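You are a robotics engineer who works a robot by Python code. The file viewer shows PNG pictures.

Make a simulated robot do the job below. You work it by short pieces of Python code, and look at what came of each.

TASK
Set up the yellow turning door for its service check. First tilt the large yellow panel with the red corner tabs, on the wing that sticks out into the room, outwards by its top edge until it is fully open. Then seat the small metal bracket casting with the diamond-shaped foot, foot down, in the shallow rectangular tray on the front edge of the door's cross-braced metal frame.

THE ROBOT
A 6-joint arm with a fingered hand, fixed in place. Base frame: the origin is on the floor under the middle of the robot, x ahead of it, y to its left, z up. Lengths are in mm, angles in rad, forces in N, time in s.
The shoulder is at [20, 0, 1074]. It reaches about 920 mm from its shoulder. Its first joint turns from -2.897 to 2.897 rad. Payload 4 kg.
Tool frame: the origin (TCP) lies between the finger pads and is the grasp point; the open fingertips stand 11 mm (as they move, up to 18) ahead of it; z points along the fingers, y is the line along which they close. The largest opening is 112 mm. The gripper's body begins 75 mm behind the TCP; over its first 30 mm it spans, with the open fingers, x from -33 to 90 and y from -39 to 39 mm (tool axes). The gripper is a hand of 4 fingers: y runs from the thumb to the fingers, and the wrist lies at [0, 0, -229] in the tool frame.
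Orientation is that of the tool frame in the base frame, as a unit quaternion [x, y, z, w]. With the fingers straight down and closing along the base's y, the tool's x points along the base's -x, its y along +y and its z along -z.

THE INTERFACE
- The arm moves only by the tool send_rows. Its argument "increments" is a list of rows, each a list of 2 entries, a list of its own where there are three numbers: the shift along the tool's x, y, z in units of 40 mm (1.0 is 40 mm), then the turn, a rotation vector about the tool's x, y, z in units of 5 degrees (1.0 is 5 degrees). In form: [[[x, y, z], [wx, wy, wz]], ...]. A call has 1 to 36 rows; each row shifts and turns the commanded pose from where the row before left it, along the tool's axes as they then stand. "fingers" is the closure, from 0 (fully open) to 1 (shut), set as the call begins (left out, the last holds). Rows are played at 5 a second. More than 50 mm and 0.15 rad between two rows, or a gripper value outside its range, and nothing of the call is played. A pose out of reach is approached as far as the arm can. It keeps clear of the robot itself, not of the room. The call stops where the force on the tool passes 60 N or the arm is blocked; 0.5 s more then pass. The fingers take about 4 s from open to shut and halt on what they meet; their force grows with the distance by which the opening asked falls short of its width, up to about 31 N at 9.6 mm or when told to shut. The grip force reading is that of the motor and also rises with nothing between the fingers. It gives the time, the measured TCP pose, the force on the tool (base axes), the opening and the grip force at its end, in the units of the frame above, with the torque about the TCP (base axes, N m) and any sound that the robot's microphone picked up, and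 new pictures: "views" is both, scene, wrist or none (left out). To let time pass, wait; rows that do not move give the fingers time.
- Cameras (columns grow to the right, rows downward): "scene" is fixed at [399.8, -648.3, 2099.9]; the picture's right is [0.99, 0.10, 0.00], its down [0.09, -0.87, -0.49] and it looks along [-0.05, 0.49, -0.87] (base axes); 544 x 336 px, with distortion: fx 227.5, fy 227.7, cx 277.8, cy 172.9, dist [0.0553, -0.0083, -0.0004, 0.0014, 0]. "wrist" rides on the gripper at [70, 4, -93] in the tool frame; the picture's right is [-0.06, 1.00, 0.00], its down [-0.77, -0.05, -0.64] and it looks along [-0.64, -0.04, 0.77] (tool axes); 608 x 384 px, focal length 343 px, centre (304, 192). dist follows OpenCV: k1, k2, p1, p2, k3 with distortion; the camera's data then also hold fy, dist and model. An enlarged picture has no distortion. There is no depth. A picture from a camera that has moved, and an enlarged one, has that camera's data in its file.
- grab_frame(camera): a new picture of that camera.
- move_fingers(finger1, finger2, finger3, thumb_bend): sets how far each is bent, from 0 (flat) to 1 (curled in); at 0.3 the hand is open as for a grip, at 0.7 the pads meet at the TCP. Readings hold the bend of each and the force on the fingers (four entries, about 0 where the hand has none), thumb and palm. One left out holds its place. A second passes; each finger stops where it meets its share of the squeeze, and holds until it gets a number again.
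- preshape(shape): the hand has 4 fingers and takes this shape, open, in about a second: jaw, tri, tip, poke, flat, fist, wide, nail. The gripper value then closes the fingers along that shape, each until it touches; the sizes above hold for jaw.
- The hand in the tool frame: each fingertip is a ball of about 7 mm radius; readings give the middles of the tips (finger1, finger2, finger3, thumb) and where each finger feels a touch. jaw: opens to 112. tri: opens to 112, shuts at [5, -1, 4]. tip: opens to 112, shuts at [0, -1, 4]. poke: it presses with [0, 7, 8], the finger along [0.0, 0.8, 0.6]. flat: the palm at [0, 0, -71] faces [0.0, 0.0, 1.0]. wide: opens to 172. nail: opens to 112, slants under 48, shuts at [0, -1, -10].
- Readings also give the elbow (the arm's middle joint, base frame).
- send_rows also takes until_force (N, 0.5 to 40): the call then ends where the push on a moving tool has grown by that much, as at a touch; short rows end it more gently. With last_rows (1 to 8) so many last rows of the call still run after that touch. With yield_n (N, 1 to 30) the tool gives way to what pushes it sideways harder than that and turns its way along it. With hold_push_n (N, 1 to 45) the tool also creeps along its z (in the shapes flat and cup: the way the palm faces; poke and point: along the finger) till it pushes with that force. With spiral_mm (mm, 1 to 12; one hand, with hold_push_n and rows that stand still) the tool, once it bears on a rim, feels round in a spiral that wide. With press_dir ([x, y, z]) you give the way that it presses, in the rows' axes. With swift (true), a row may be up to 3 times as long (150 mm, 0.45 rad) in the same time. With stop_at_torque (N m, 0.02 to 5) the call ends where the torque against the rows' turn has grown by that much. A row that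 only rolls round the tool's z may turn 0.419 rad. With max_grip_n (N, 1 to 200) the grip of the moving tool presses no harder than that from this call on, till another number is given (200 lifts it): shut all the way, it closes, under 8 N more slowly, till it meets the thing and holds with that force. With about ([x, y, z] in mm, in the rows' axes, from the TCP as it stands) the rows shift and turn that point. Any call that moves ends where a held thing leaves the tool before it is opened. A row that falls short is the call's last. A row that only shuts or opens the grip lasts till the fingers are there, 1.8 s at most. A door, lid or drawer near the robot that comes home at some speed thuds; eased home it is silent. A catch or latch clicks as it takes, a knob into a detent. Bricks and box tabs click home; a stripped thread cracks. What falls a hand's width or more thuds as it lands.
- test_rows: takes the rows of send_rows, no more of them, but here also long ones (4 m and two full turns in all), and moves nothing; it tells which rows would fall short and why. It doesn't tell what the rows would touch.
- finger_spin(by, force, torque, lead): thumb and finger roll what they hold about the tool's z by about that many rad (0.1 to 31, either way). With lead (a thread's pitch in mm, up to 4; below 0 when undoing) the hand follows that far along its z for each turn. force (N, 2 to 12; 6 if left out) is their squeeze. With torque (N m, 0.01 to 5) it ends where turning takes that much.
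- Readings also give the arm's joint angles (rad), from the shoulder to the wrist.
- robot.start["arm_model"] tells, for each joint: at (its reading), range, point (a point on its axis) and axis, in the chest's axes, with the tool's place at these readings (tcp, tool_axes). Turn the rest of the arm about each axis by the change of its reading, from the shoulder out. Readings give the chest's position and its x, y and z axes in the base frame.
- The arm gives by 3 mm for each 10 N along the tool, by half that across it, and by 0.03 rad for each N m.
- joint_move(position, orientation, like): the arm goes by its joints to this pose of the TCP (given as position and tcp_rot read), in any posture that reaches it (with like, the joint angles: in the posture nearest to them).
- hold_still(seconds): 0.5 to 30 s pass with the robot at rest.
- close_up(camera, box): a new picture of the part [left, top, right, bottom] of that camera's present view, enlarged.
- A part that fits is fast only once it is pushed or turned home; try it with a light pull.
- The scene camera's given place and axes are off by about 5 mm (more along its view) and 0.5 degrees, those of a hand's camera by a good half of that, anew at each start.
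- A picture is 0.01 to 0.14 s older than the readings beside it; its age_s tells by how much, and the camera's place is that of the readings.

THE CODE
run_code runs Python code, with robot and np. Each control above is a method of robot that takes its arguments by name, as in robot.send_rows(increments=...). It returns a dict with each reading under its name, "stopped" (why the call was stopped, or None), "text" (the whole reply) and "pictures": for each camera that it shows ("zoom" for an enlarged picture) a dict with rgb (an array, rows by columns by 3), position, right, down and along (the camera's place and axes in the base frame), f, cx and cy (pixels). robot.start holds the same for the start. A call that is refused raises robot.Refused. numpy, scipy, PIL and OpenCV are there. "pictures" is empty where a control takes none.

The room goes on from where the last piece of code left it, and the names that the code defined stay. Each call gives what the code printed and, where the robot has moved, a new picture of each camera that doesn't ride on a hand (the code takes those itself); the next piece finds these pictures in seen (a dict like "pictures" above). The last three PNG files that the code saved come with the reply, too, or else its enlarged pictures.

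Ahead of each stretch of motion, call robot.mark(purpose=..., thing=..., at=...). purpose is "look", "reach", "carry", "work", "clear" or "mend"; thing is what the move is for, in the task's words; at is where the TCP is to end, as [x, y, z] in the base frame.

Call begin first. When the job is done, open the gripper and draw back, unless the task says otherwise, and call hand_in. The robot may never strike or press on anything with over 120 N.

Request:
begin()

```text
The code runs in /workdir/runs/start0.
clock: 0.0
position: [292.8, 3.5, 1289.8]
tcp_rot: [-0.001, 1.0, 0.0, 0.001]
wrist_force: [-0.1, -0.9, -0.2]
moment: [-0.03, 0.01, 0.01]
width: 112.1
grip_force: 0.1
shape: jaw
bend: [0.3, 0.3, 0.3, 0.3]
finger forces: [0.0, 0.0, 0.0, 0.1, 0.1, 0.0]
fingertips: [[19.6, 62.5, 5.1], [-0.4, 62.0, 5.4], [-19.1, 62.3, 5.4], [0.2, -64.5, 3.2]]
joint angles: [-0.01, -0.162, 0.0, 1.672, 0.0, 1.632, -1.56]
elbow: [-5.0, 0.7, 1464.4]
chest position: [-1.0, 0.6, 1074.1]
chest axes: [[1.0, 0.0, 0.0], [0.0, 1.0, 0.0], [0.0, 0.0, 1.0]]
at 0 s; pictures: scene
```

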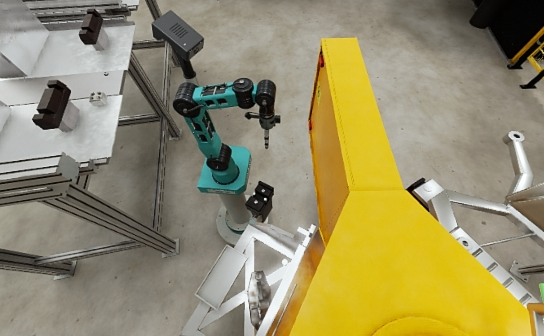

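```python
import numpy as np, cv2
from PIL import Image
print(robot.start.keys())
print(robot.start['arm_model'])
r=robot.grab_frame(camera='scene')
p=r['pictures']['scene']
print({k:v for k,v in p.items() if k!='rgb'})
Image.fromarray(p['rgb']).resize((1632,1008),Image.LANCZOS).save('s.png')
r=robot.grab_frame(camera='wrist')
w=r['pictures']['wrist']
print({k:v for k,v in w.items() if k!='rgb'})
Image.fromarray(w['rgb']).resize((1216,768),Image.LANCZOS).save('w.png')
```

```text
dict_keys(['stopped', 'text', 'clock', 'position', 'tcp_rot', 'wrist_force', 'moment', 'width', 'grip_force', 'shape', 'bend', 'finger forces', 'fingertips', 'joint angles', 'elbow', 'chest position', 'chest axes', 'pictures', 'arm_model'])
{'at': [-0.01082, -0.16301, 0.0, 1.67185, -0.00017, 1.63258, -1.5598], 'range': [[-2.86234, 2.86234], [-1.46608, 2.05949], [0.0, 0.0], [0.03491, 2.56563], [-1.46608, 1.46608], [-2.00713, 2.00713], [-3.00197, 3.00197]], 'point': [[20.0, 0.0, -164.7], [20.0, 0.0, 0.0], [1.1, -0.2, 115.0], [-6.2, -0.3, 389.4], [214.9, 2.1, 440.4], [292.4, 3.0, 445.2], [292.4, 3.0, 375.2]], 'axis': [[0.0, 0.0, -1.0], [-0.0108, 0.9999, 0.0], [0.0, 0.0, 0.0], [-0.0108, 0.9999, 0.0], [0.0619, 0.0007, -0.9981], [-0.0111, 0.9999, 0.0], [0.0002, 0.0, -1.0]], 'slides': [False, False, False, False, False, False, False], 'tcp': [292.4, 3.0, 216.5], 'tool_axes': [[-1.0, -0.0001, -0.0002], [-0.0001, 1.0, 0.0], [0.0002, 0.0, -1.0]]}
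{'position': array([ 399.8, -648.3, 2099.9]), 'right': array([0.995 , 0.0995, 0.    ]), 'down': array([ 0.0865, -0.8652, -0.4939]), 'along': array([-0.0491,  0.4915, -0.8695]), 'f': 227.5, 'cx': 277.8, 'cy': 172.9, 'fy': 227.7, 'dist': array([ 0.0553, -0.0083, -0.0004,  0.0014,  0.    ]), 'model': 'radial', 'age_s': 0.082}
{'position': array([ 222. ,    6.7, 1383.8]), 'right': array([ 6.31e-02,  9.98e-01, -8.00e-04]), 'down': array([ 0.7651, -0.0478,  0.6422]), 'along': array([ 0.6409, -0.0411, -0.7665]), 'f': 343.2, 'cx': 304.0, 'cy': 192.0, 'age_s': 0.101}
at 0 s; pictures: s.png, w.png
```

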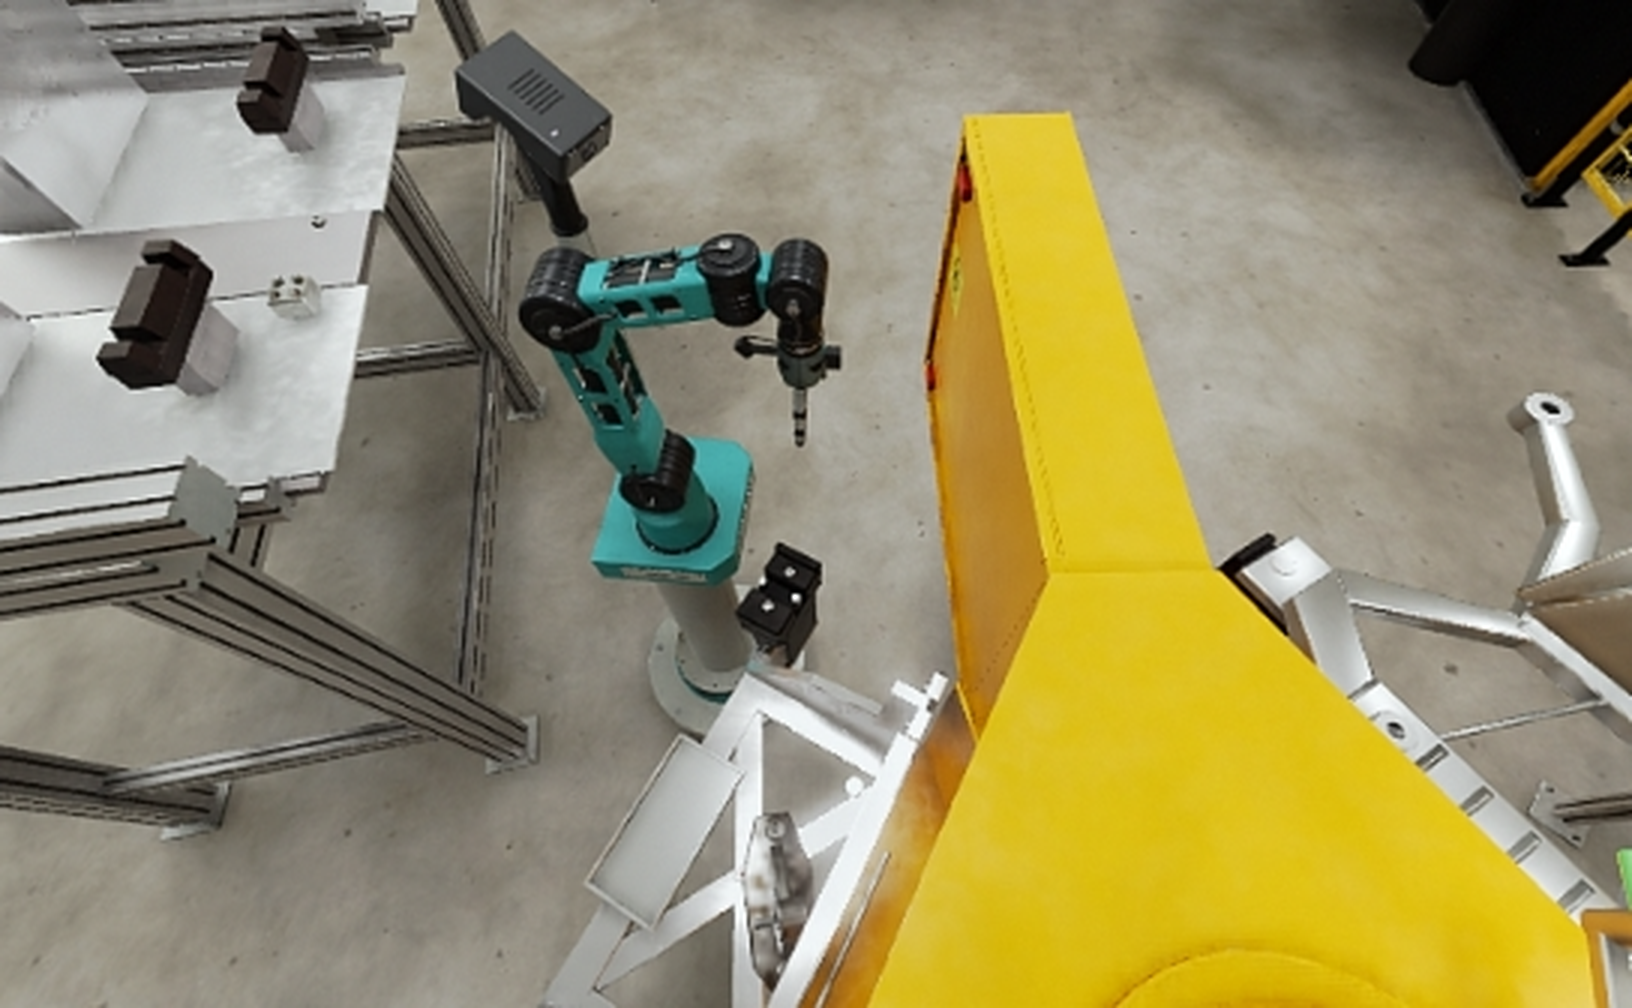

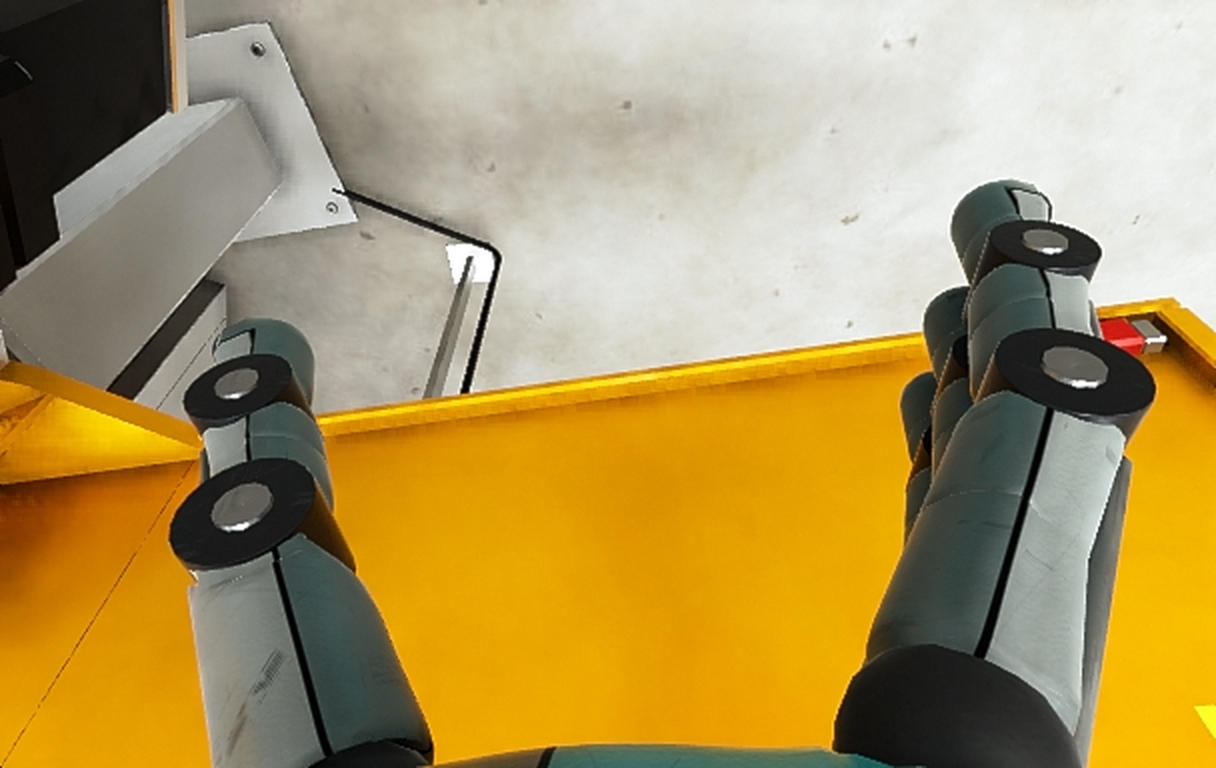

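```python
def zoom(cam,box,name,scale=None):
    r=robot.close_up(camera=cam,box=box)
    z=r['pictures']['zoom']
    im=Image.fromarray(z['rgb'])
    print(name,im.size,{k:v for k,v in z.items() if k!='rgb'})
    if scale: im=im.resize((int(im.width*scale),int(im.height*scale)),Image.LANCZOS)
    im.save(name)
    return z
z1=zoom('scene',[280,25,380,145],'a.png',2)
z2=zoom('scene',[185,215,325,336],'b.png',2)
z3=zoom('scene',[285,130,385,260],'c.png',2)
```

```text
a.png (544, 333) {'position': array([ 399.8, -648.3, 2099.9]), 'right': array([0.995 , 0.0995, 0.    ]), 'down': array([ 0.0865, -0.8652, -0.4939]), 'along': array([-0.0491,  0.4915, -0.8695]), 'f': 646.6, 'cx': 125.7, 'cy': 410.9, 'age_s': 0.082}
b.png (544, 333) {'position': array([ 399.8, -648.3, 2099.9]), 'right': array([0.995 , 0.0995, 0.    ]), 'down': array([ 0.0865, -0.8652, -0.4939]), 'along': array([-0.0491,  0.4915, -0.8695]), 'f': 644.8, 'cx': 335.7, 'cy': -118.2, 'age_s': 0.082}
c.png (544, 333) {'position': array([ 399.8, -648.3, 2099.9]), 'right': array([0.995 , 0.0995, 0.    ]), 'down': array([ 0.0865, -0.8652, -0.4939]), 'along': array([-0.0491,  0.4915, -0.8695]), 'f': 586.6, 'cx': 126.5, 'cy': 110.1, 'age_s': 0.082}
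at 0 s; pictures: a.png, b.png, c.png
```

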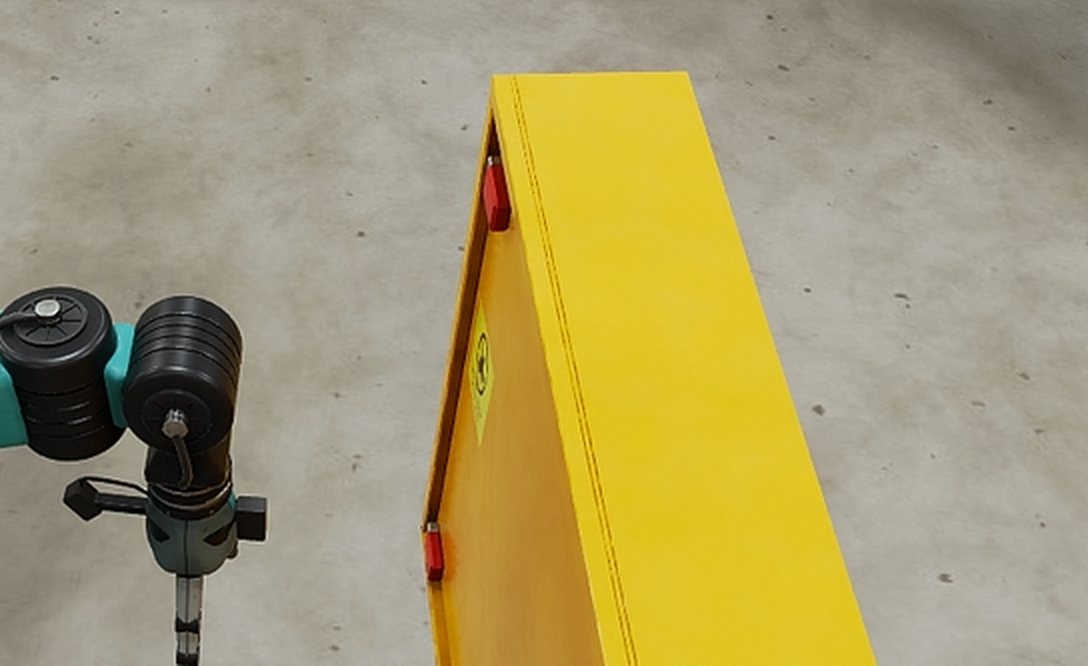

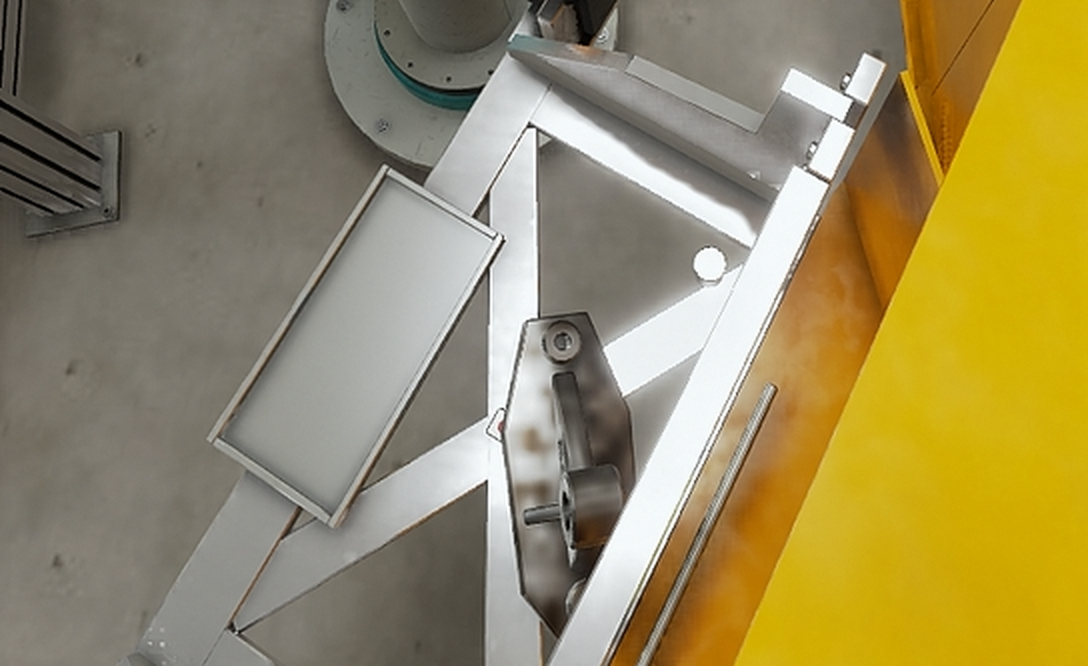

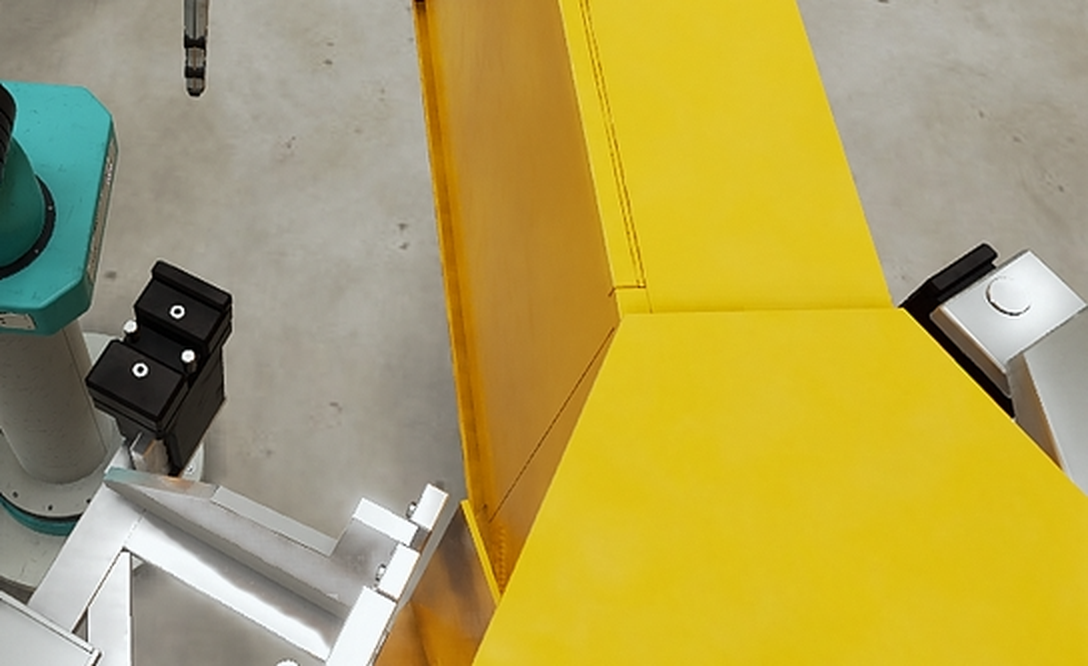

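```python
def ray(p,u,v):
    if 'dist' in p:
        K=np.array([[p['f'],0,p['cx']],[0,p['fy'],p['cy']],[0,0,1]])
        x,y=cv2.undistortPoints(np.array([[[u,v]]],float),K,np.array(p['dist']))[0,0]
    else:
        x=(u-p['cx'])/p['f']; y=(v-p['cy'])/p['f']
    d=np.array(p['along'])+x*np.array(p['right'])+y*np.array(p['down'])
    return np.array(p['position'],float),d/np.linalg.norm(d)
def tri(*rays):
    A=np.zeros((3,3));b=np.zeros(3)
    for o,d in rays:
        M=np.eye(3)-np.outer(d,d);A+=M;b+=M@o
    X=np.linalg.solve(A,b)
    return X.round(1),[round(float(np.linalg.norm(np.cross(X-o,d))),1) for o,d in rays]
def onz(r,z):
    o,d=r; return o+d*(z-o[2])/d[2]
def onplane(r,P,n):
    o,d=r; return o+d*np.dot(np.array(P)-o,n)/np.dot(d,n)
def proj(p,X):
    d=np.array(X,float)-p['position']
    z=d@p['along']
    return np.array([p['cx']+p['f']*(d@p['right'])/z,p['cy']+p['f']*(d@p['down'])/z])
np.set_printoptions(suppress=True,precision=3)
w0=w;s0=p
print(tri(ray(w0,586,149),ray(z1,211,263.5)))
print(tri(ray(w0,100,226),ray(z3,233,251)))
z4=zoom('scene',[300,30,360,85],'a.png',2)
z5=zoom('scene',[320,160,380,215],'b.png',2)
z6=zoom('scene',[230,265,290,335],'c.png',2)
```

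```text
(array([ 489.9,  361.5, 1005.8]), [3.5, 3.5])
(array([ 566.6, -319.4, 1025.8]), [1.5, 1.5])
a.png (544, 333) {'position': array([ 399.8, -648.3, 2099.9]), 'right': array([0.995, 0.1  , 0.   ]), 'down': array([ 0.086, -0.865, -0.494]), 'along': array([-0.049,  0.491, -0.87 ]), 'f': 1417.5, 'cx': -47.3, 'cy': 871.3, 'age_s': 0.082}
b.png (544, 333) {'position': array([ 399.8, -648.3, 2099.9]), 'right': array([0.995, 0.1  , 0.   ]), 'down': array([ 0.086, -0.865, -0.494]), 'along': array([-0.049,  0.491, -0.87 ]), 'f': 1381.9, 'cx': -162.2, 'cy': 78.1, 'age_s': 0.082}
c.png (544, 333) {'position': array([ 399.8, -648.3, 2099.9]), 'right': array([0.995, 0.1  , 0.   ]), 'down': array([ 0.086, -0.865, -0.494]), 'along': array([-0.049,  0.491, -0.87 ]), 'f': 1129.9, 'cx': 359.7, 'cy': -452.7, 'age_s': 0.082}
at 0 s; pictures: a.png, b.png, c.png
```

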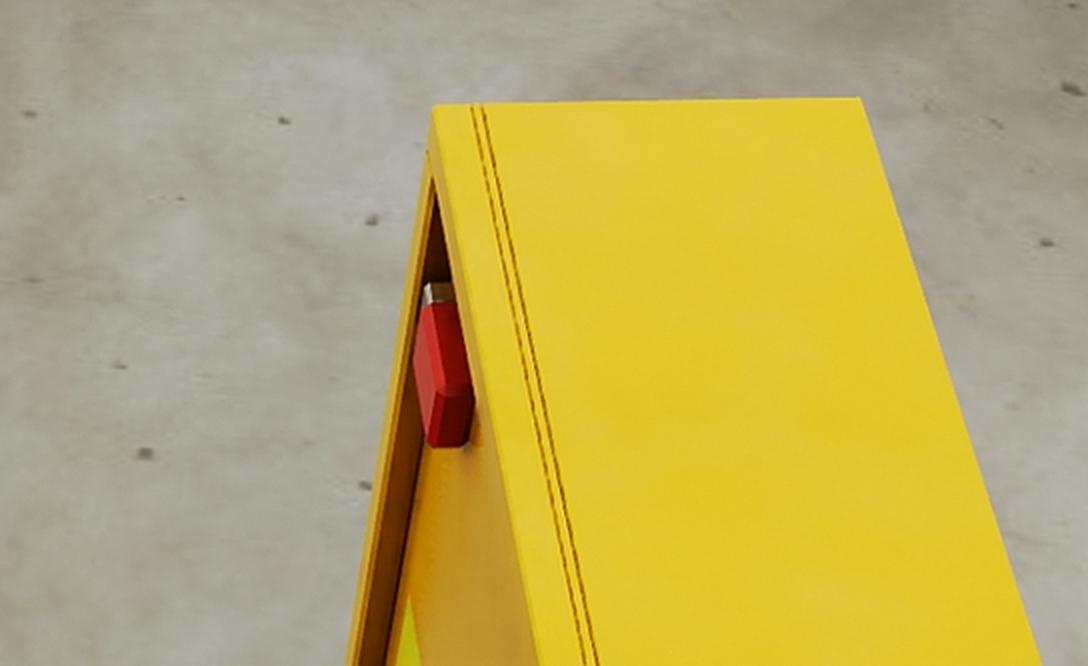

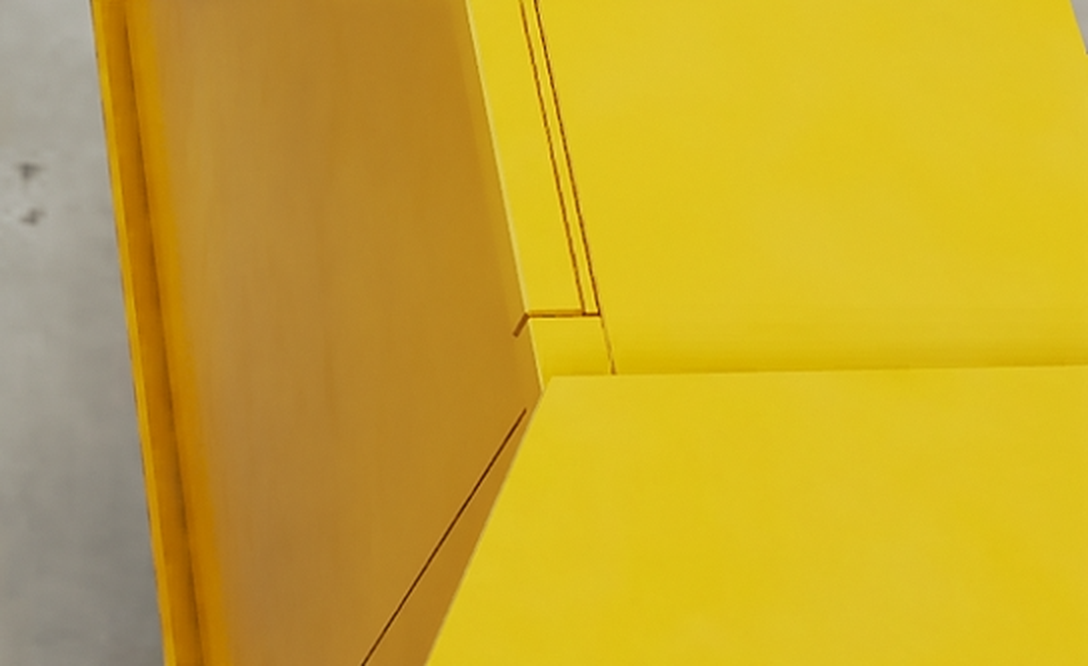

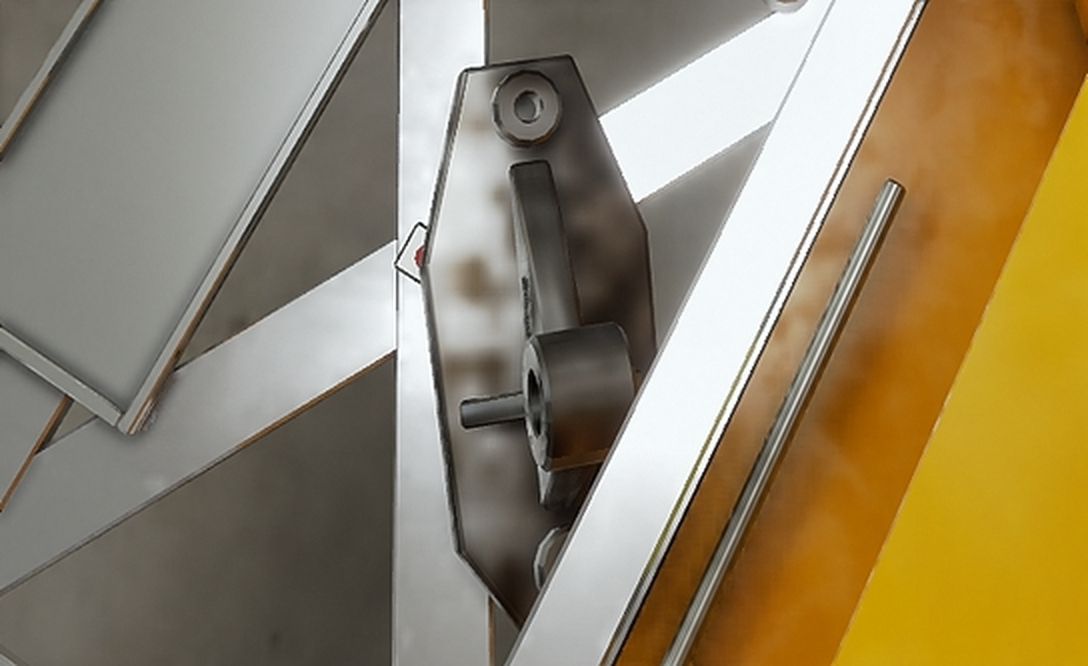

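```python
o,d=ray(z4,217,52)
for z in (1480,1500,1520,1540,1560,1580):
    print(z,onz((o,d),z))
# bottom edge from wrist
for uv in [(586,149),(460,166.5),(162,208.5)]:
    print(onz(ray(w0,*uv),1008))
for uv in [(211,263.5),(218,333)]:
    print(onz(ray(z1,*uv),1008))
for uv in [(45,0),(82,333)]:
    print(onz(ray(z5,*uv),1008))
zw=zoom('wrist',[520,120,608,200],'a.png',2)
zw2=zoom('wrist',[0,150,200,384],'b.png',2)
```

```text
1480 [ 491.535  423.867 1480.   ]
1500 [ 488.575  389.275 1500.   ]
1520 [ 485.615  354.684 1520.   ]
1540 [ 482.656  320.092 1540.   ]
1560 [ 479.696  285.501 1560.   ]
1580 [ 476.736  250.909 1580.   ]
[ 486.636  354.703 1008.   ]
[ 504.68   198.659 1008.   ]
[ 555.013 -226.521 1008.   ]
[ 489.878  364.184 1008.   ]
[ 511.028  173.917 1008.   ]
[ 523.316   72.185 1008.   ]
[ 561.988 -251.039 1008.   ]
a.png (608, 384) {'position': array([ 222. ,    6.7, 1383.8]), 'right': array([ 0.063,  0.998, -0.001]), 'down': array([ 0.765, -0.048,  0.642]), 'along': array([ 0.641, -0.041, -0.766]), 'f': 1647.3, 'cx': -851.2, 'cy': 345.6, 'age_s': 0.101}
b.png (608, 384) {'position': array([ 222. ,    6.7, 1383.8]), 'right': array([ 0.063,  0.998, -0.001]), 'down': array([ 0.765, -0.048,  0.642]), 'along': array([ 0.641, -0.041, -0.766]), 'f': 563.2, 'cx': 498.9, 'cy': 68.9, 'age_s': 0.101}
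at 0 s; pictures: a.png, b.png
```

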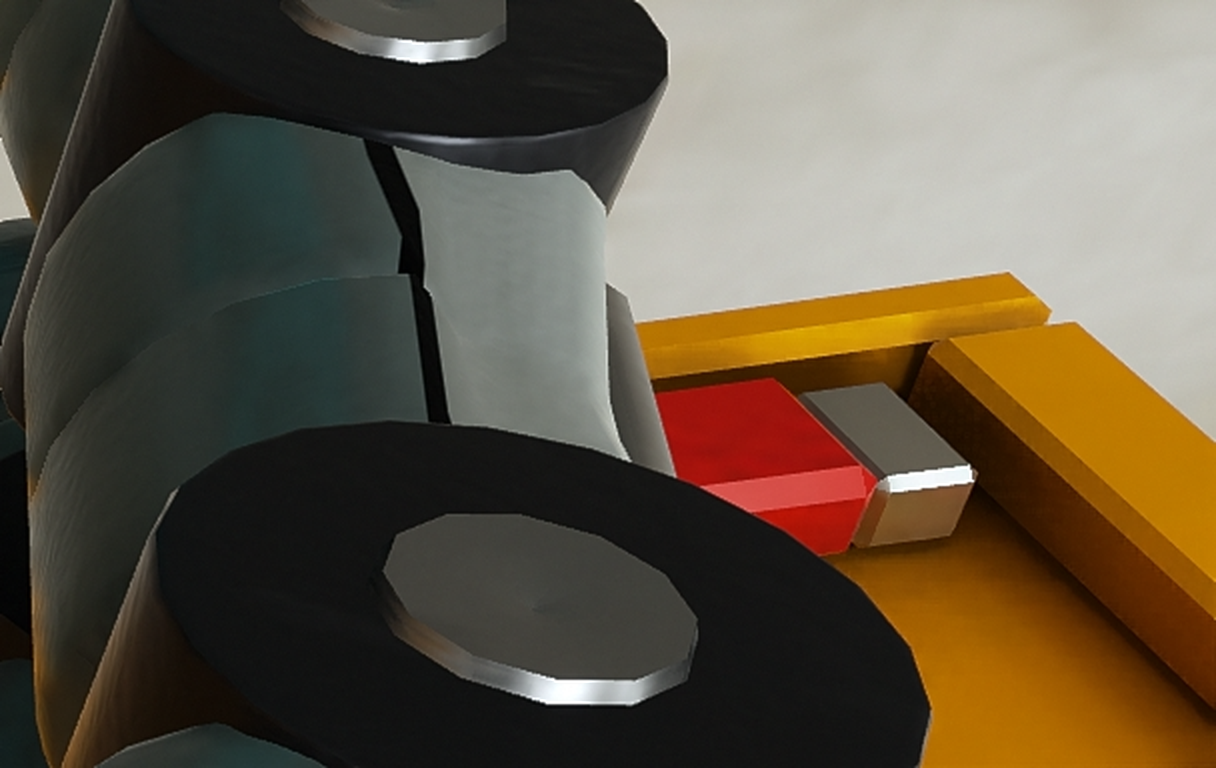

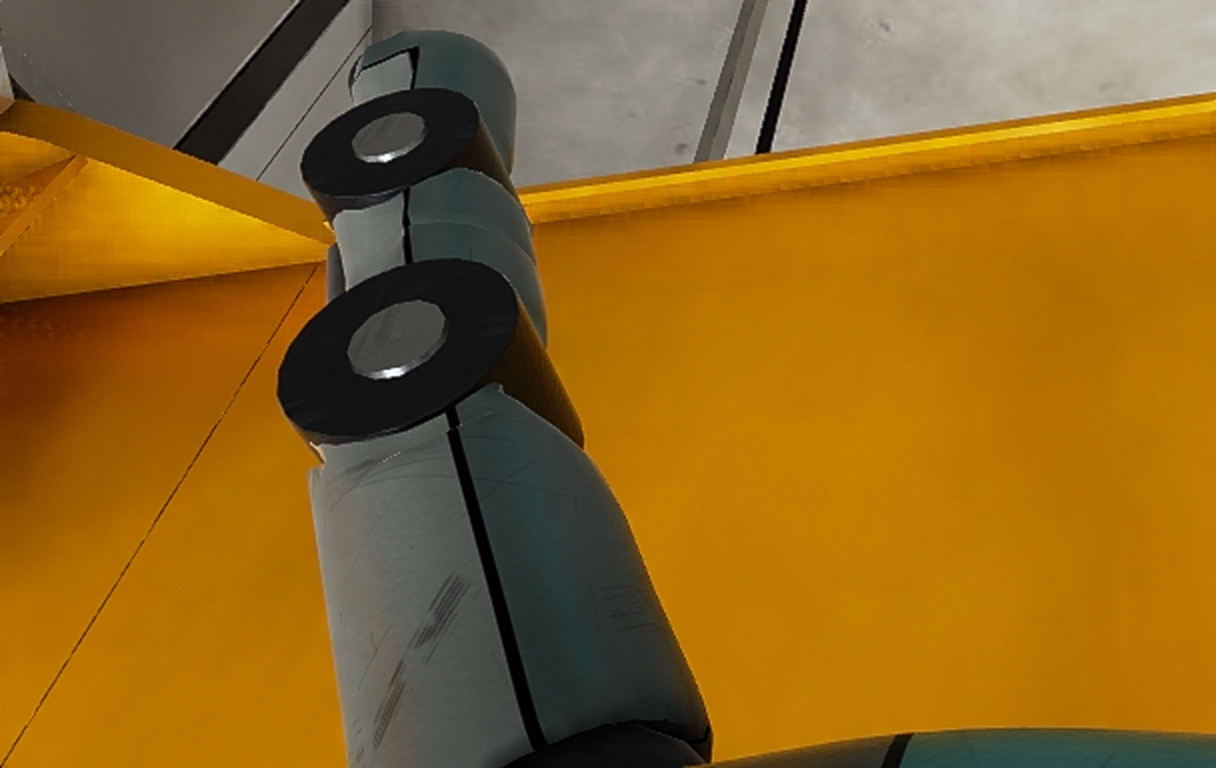

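```python
ZT=1516
for nm,pp,uv in [('front far',z4,(217,52)),('g1',z4,(236,52)),('g2',z4,(241.5,52)),('back',z4,(430,48.5)),('front near',z5,(264,157)),('g1',z5,(292,157)),('g2',z5,(299.5,157))]:
    print(nm,onz(ray(pp,*uv),ZT))
A=onz(ray(z4,217,52),ZT);B=onz(ray(z5,264,157),ZT)
e=(A-B)/np.linalg.norm(A-B);n=np.array([e[1],-e[0],0]);print(e,n,np.linalg.norm(A-B))
print('lip lower',onplane(ray(z5,257.5,167.5),A,n),onplane(ray(z4,213.5,75),A,n))
z7=zoom('scene',[335,170,365,200],'a.png',2)
z8=zoom('scene',[310,32,340,70],'b.png',2)
```

```text
front far [ 486.207  361.602 1516.   ]
g1 [ 499.541  362.935 1516.   ]
g2 [ 503.401  363.321 1516.   ]
back [ 635.967  380.835 1516.   ]
front near [ 570.679 -340.779 1516.   ]
g1 [ 583.792 -339.468 1516.   ]
g2 [ 587.305 -339.117 1516.   ]
[-0.119  0.993  0.   ] [0.993 0.119 0.   ] 707.4425457275439
lip lower [ 570.666 -340.672 1504.486] [ 486.307  360.771 1499.992]
a.png (544, 333) {'position': array([ 399.8, -648.3, 2099.9]), 'right': array([0.995, 0.1  , 0.   ]), 'down': array([ 0.086, -0.865, -0.494]), 'along': array([-0.049,  0.491, -0.87 ]), 'f': 2535.4, 'cx': -526.3, 'cy': 32.4, 'age_s': 0.082}
b.png (544, 333) {'position': array([ 399.8, -648.3, 2099.9]), 'right': array([0.995, 0.1  , 0.   ]), 'down': array([ 0.086, -0.865, -0.494]), 'along': array([-0.049,  0.491, -0.87 ]), 'f': 2069.8, 'cx': -149.2, 'cy': 1253.8, 'age_s': 0.082}
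at 0 s; pictures: a.png, b.png
```

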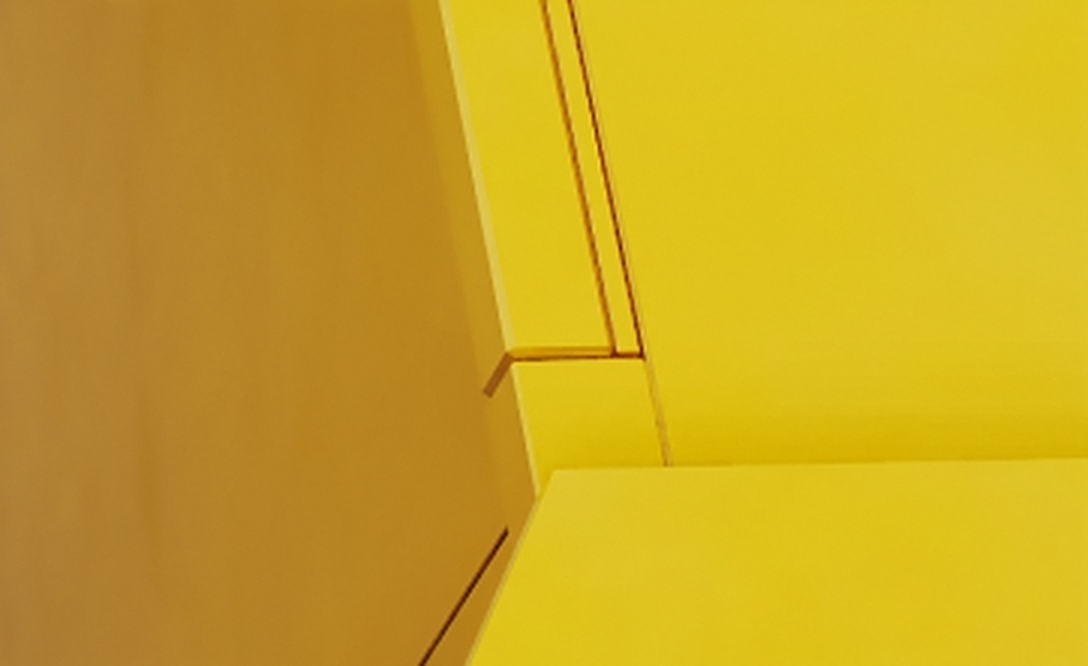

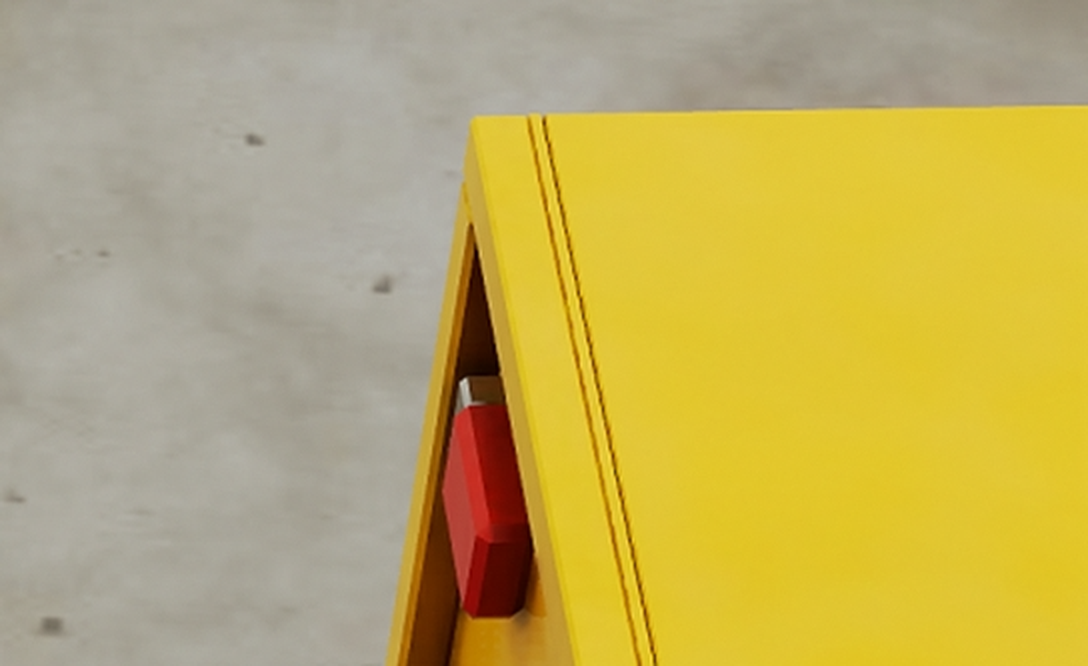

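```python
from scipy.spatial.transform import Rotation as Rot, Slerp
from scipy.optimize import least_squares
am=robot.start['arm_model']; CH=np.array([0,0,1074.])
q0=np.array(am['at']);PT=np.array(am['point']);AX=np.array(am['axis']);RG=np.array(am['range'])
act=[0,1,3,4,5,6]
def fk(q):
    R=np.eye(3);t=np.zeros(3);pts=[]
    for i in range(7):
        pts.append(R@PT[i]+t+CH)
        if i==2: continue
        Ri=Rot.from_rotvec(AX[i]/np.linalg.norm(AX[i])*(q[i]-q0[i])).as_matrix()
        t=t+R@(PT[i]-Ri@PT[i]);R=R@Ri
    return R@np.array(am['tcp'])+t+CH,R@np.array(am['tool_axes']).T,np.array(pts)
def ik(P,R,qi):
    def f(x):
        q=np.zeros(7);q[act]=x
        p,r,_=fk(q)
        return np.r_[(p-P),300*Rot.from_matrix(r@R.T).as_rotvec()]
    x0=np.clip(np.array(qi)[act],RG[act,0]+1e-3,RG[act,1]-1e-3)
    s=least_squares(f,x0,bounds=(RG[act,0],RG[act,1]))
    q=np.zeros(7);q[act]=s.x
    return q,np.linalg.norm(s.fun)
UP=np.array([0,0,1.])
F0=np.array([20,0,0.])+n*np.dot(A-np.array([20,0,0]),n)  # foot on lip front plane
print(F0)
def Rpitch(deg):
    a=np.radians(deg);z=n*np.cos(a)-UP*np.sin(a);return np.c_[e,np.cross(z,e),z]
def arc(P,R,th,H):
    Rr=Rot.from_rotvec(-e*np.radians(th)).as_matrix()
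    return H+Rr@(P-H),Rr@R
for s in (-100,0,120,240):
  for rel in (10,20):
    q=np.array([-.1,-.2,0,1.6,0,0.2,0]);out=[]
    H=F0+n*10+UP*1008
    for th in range(0,50,5):
        P,R=arc(F0+e*s+n*5+UP*1510,Rpitch(rel),th,H)
        q,err=ik(P,R,q)
        if err>1:break
        out.append((th,q.round(2),fk(q)[2][3].round()))
    print(s,rel,out[0],out[-1],sep='\n   ')
z9=zoom('scene',[100,0,290,200],'a.png',2)
```

```text
[522.428  60.424   0.   ]
-100
   10
   (0, array([ 0.33, -0.05,  0.  ,  1.45, -0.47,  0.33,  0.08]), array([  37.,   -6., 1464.]))
   (20, array([ 1.11, -0.4 ,  0.  ,  2.15, -1.26, -0.23, -0.18]), array([ -32.,  105., 1446.]))
-100
   20
   (0, array([ 0.33,  0.02,  0.  ,  1.23, -0.53,  0.63,  0.17]), array([  63.,  -15., 1462.]))
   (20, array([ 1.13, -0.41,  0.  ,  2.  , -1.25, -0.01, -0.02]), array([ -31.,  108., 1446.]))
0
   10
   (0, array([-0.12, -0.11,  0.  ,  1.52, -0.  ,  0.34,  0.  ]), array([  14.,   -1., 1464.]))
   (30, array([-0.12, -0.82,  0.  ,  2.53,  0.  , -0.49,  0.  ]), array([-236.,  -31., 1367.]))
0
   20
   (0, array([-0.12, -0.05,  0.  ,  1.32, -0.  ,  0.65,  0.  ]), array([  39.,    2., 1464.]))
   (35, array([-0.12, -0.97,  0.  ,  2.56,  0.  , -0.28, -0.  ]), array([-277.,  -36., 1325.]))
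120
   10
   (0, array([-0.65, -0.02,  0.  ,  1.42,  0.55,  0.32, -0.09]), array([  42.,   17., 1463.]))
   (20, array([-1.4 , -0.35,  0.  ,  2.13,  1.32, -0.23,  0.2 ]), array([   3.,  -96., 1452.]))
120
   20
   (0, array([-0.65,  0.05,  0.  ,  1.19,  0.62,  0.63, -0.2 ]), array([  65.,   34., 1460.]))
   (20, array([-1.42, -0.36,  0.  ,  1.97,  1.3 , -0.01,  0.04]), array([   5., -100., 1451.]))
240
   10
   (0, array([-0.98,  0.2 ,  0.  ,  1.12,  0.91,  0.33, -0.2 ]), array([  83.,   95., 1447.]))
   (15, array([-1.39, -0.03,  0.  ,  1.72,  1.28, -0.12,  0.11]), array([  25.,   26., 1463.]))
240
   20
   (0, array([-0.98,  0.36,  0.  ,  0.67,  1.12,  0.65, -0.51]), array([ 115.,  144., 1424.]))
   (20, array([-1.55, -0.06,  0.  ,  1.72,  1.43, -0.01,  0.1 ]), array([  20.,   16., 1464.]))
a.png (544, 333) {'position': array([ 399.8, -648.3, 2099.9]), 'right': array([0.995, 0.1  , 0.   ]), 'down': array([ 0.086, -0.865, -0.494]), 'along': array([-0.049,  0.491, -0.87 ]), 'f': 388.4, 'cx': 409.3, 'cy': 286.5, 'age_s': 0.082}
at 0 s; pictures: a.png
```

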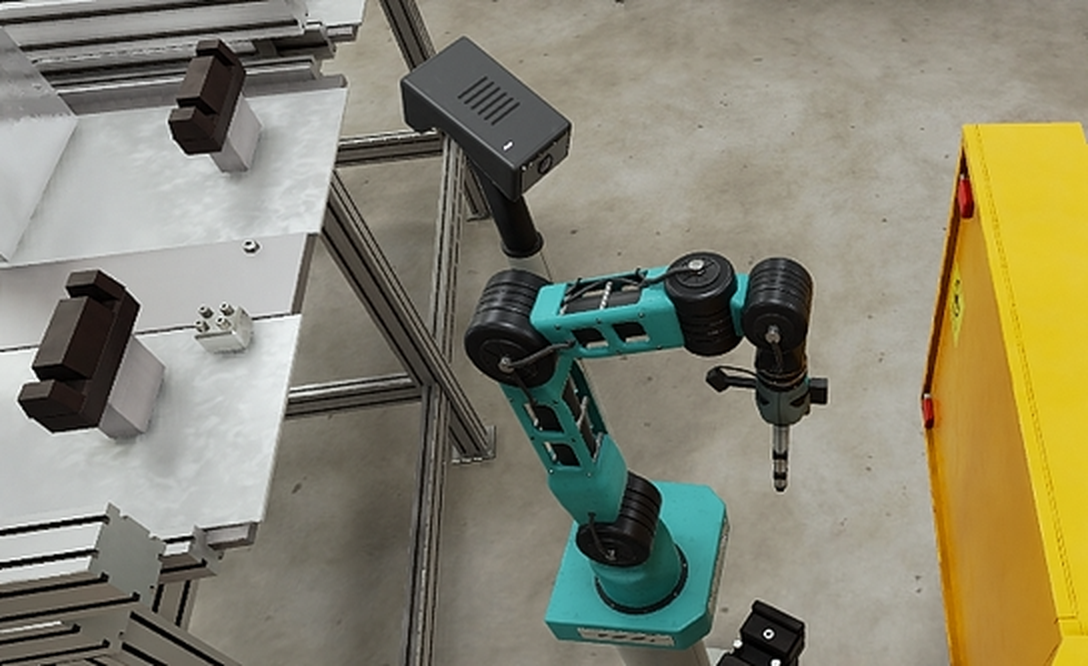

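```python
last=dict(robot.start)
def pose(r=None):
    r=r or last
    return np.array(r['position'],float),Rot.from_quat(r['tcp_rot']).as_matrix()
cmd=[*pose()]
def rows_from(poses,start=None):
    P,R=start or cmd
    rows=[]
    for p,r in poses:
        rows.append([(R.T@(p-P)/40).tolist(),(np.degrees(Rot.from_matrix(R.T@r).as_rotvec())/5).tolist()])
        P,R=p,r
    return rows
def line(P1,R1,step=30,astep=0.11,start=None,ease=True):
    P0,R0=start or cmd
    rv=Rot.from_matrix(R0.T@R1).as_rotvec()
    N=max(1,int(np.ceil(max(np.linalg.norm(P1-P0)/step,np.linalg.norm(rv)/astep))))
    wts=np.ones(N)
    if ease and N>=3: wts=np.r_[0.35,0.7,np.ones(N-2),0.7,0.35]
    ts=np.cumsum(wts)/wts.sum()
    return [(P0+(P1-P0)*t,R0@Rot.from_rotvec(rv*t).as_matrix()) for t in ts]
def show(r):
    for k in ('stopped','clock','position','tcp_rot','wrist_force','moment','width','grip_force','bend','finger forces','fingertips','joint angles','elbow'):
        print(k,r.get(k))
def go(poses,verbose=True,**kw):
    global last,cmd
    r=robot.send_rows(increments=rows_from(poses),**kw)
    last=r
    if r['stopped'] or 'yield_n' in kw or 'hold_push_n' in kw: cmd=[*pose(r)]
    else: cmd=[poses[-1][0].copy(),poses[-1][1].copy()]
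    if verbose: print(r['text'])
    return r
def wpic(name='w.png',sc=2):
    w=robot.grab_frame(camera='wrist')['pictures']['wrist']
    Image.fromarray(w['rgb']).resize((608*sc,384*sc),Image.LANCZOS).save(name)
    return w
Rg=Rpitch(15)
G=F0+n*3+UP*1510
Pp=G-Rg[:,2]*70
ps=line(Pp,Rg)
print(len(ps),Pp)
t=robot.test_rows(increments=rows_from(ps));print(t['text'])
q=np.array(last['joint angles'])
for p_,r_ in ps[::3]:
    q,err=ik(p_,r_,q);print(q.round(2),round(err,1))
```

```text
20 [ 458.276   52.709 1528.117]
would fall short: row 5, 6, 7, 8, 9, 10, 11, 12, 13, 14, 15, 16, 17, 18, 19, 20 (row 5: joint 4 at its end (1 is at the shoulder); short by 4.0 mm and 0.035 rad; another posture of the arm reaches the last pose)
fingertips at the last pose, as now bent (base frame): [[477.0, 73.0, 1587.0], [479.0, 54.0, 1587.0], [482.0, 36.0, 1587.0], [445.0, 50.0, 1466.0]]
[-0.09 -0.16  0.    1.65  0.33  1.63 -1.79] 0.0
[-0.2  -0.02  0.    1.37  1.42  1.69 -2.57] 0.0
[-0.14  0.02  0.    1.14  1.47  1.78 -2.44] 15.5
[-0.13  0.08  0.    0.89  1.47  1.82 -2.2 ] 35.0
[-0.18  0.16  0.    0.61  1.47  1.75 -1.91] 51.3
[-0.28  0.26  0.    0.31  1.47  1.58 -1.62] 58.9
[-0.39  0.38  0.    0.03  1.47  1.34 -1.39] 55.3
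at 0 s; pictures: scene
```

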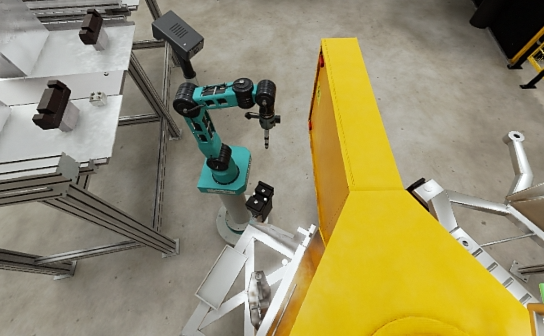

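```python
def jpath(qs,Pend=None,Rend=None,step=30,astep=0.11):
    # smooth path through joint waypoints; model offset blended out at the ends
    from scipy.interpolate import PchipInterpolator
    qs=np.array(qs);d=np.r_[0,np.cumsum(np.linalg.norm(np.diff(qs,axis=0),axis=1))];d/=d[-1]
    sp=PchipInterpolator(d,qs)
    tt=np.linspace(0,1,200);F=[fk(sp(t)) for t in tt]
    c=np.r_[0,np.cumsum([max(np.linalg.norm(F[i+1][0]-F[i][0])/step,Rot.from_matrix(F[i][1].T@F[i+1][1]).magnitude()/astep) for i in range(199)])]
    N=max(3,int(np.ceil(c[-1])));wts=np.r_[0.35,0.7,np.ones(N-2),0.7,0.35];u=np.cumsum(wts)/wts.sum()
    ts=np.interp(u*c[-1],c,tt)
    dP=cmd[0]-F[0][0];dR=Rot.from_matrix(cmd[1]@F[0][1].T).as_rotvec()
    out=[];Q=[]
    for t,uu in zip(ts,u):
        p,r,_=fk(sp(t));Q.append(sp(t))
        out.append((p+dP*(1-uu),Rot.from_rotvec(dR*(1-uu)).as_matrix()@r))
    return out,np.array(Q)
qp,err=ik(Pp,Rg,[-.12,-.2,0,1.5,0,.5,0]);print(qp,err)
ps,Q=jpath([last['joint angles'],qp])
print(len(ps),np.array([np.r_[p_,np.dot(p_-F0,n)] for p_,_ in ps]).round())
t=robot.test_rows(increments=rows_from(ps));print(t['text'])
```

```text
[-0.119 -0.238  0.     1.501 -0.     0.57   0.   ] 1.3671482730039258e-13
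20 [[ 298.    4. 1291. -230.]
 [ 308.    5. 1295. -220.]
 [ 322.    7. 1301. -206.]
 [ 336.   10. 1308. -192.]
 [ 349.   12. 1316. -178.]
 [ 362.   15. 1325. -165.]
 [ 375.   17. 1336. -152.]
 [ 386.   20. 1347. -140.]
 [ 398.   23. 1360. -128.]
 [ 408.   26. 1373. -118.]
 [ 418.   29. 1388. -108.]
 [ 426.   32. 1403.  -99.]
 [ 434.   35. 1419.  -91.]
 [ 441.   38. 1436.  -84.]
 [ 447.   41. 1453.  -78.]
 [ 451.   44. 1471.  -73.]
 [ 455.   47. 1489.  -69.]
 [ 457.   50. 1508.  -66.]
 [ 458.   52. 1521.  -65.]
 [ 458.   53. 1528.  -65.]]
every row is in reach
fingertips at the last pose, as now bent (base frame): [[477.0, 73.0, 1587.0], [479.0, 54.0, 1587.0], [482.0, 35.0, 1587.0], [445.0, 50.0, 1466.0]]
at 0 s; pictures: scene
```

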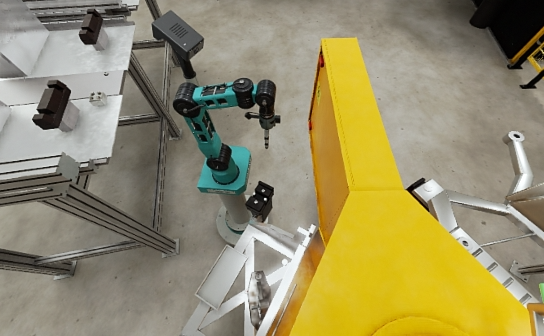

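```python
robot.mark(purpose='reach',thing='top edge of the large yellow panel',at=G.tolist())
r=go(ps,fingers=0.6)
w1=wpic()
za=zoom('scene',[270,60,370,140],'a.png',2)
```

```text
clock: 4.5
position: [458.0, 51.2, 1529.0]
tcp_rot: [0.527, 0.594, 0.456, 0.402]
wrist_force: [0.3, -0.4, 0.2]
moment: [0.02, -0.01, 0.01]
width: 45.4
grip_force: 0.0
shape: jaw
bend: [0.54, 0.54, 0.54, 0.54]
finger forces: [0.0, 0.0, 0.0, 0.0, 0.0, 0.0]
fingertips: [[19.0, 28.8, 4.1], [-0.5, 29.0, 3.7], [-19.0, 28.6, 4.1], [0.6, -30.6, 3.2]]
joint angles: [-0.099, -0.237, 0.0, 1.496, -0.028, 0.576, 0.01]
elbow: [-33.6, -4.0, 1461.1]
joints allow a turn about the tool's z of: [2.967, -2.967]
chest position: [-1.0, 0.6, 1074.1]
chest axes: [[1.0, 0.0, 0.0], [0.0, 1.0, 0.0], [0.0, 0.0, 1.0]]
a.png (544, 333) {'position': array([ 399.8, -648.3, 2099.9]), 'right': array([0.995, 0.1  , 0.   ]), 'down': array([ 0.086, -0.865, -0.494]), 'along': array([-0.049,  0.491, -0.87 ]), 'f': 961.5, 'cx': 95.7, 'cy': 470.2, 'age_s': 0.1}
at 4 s; pictures: scene, w.png, a.png
```

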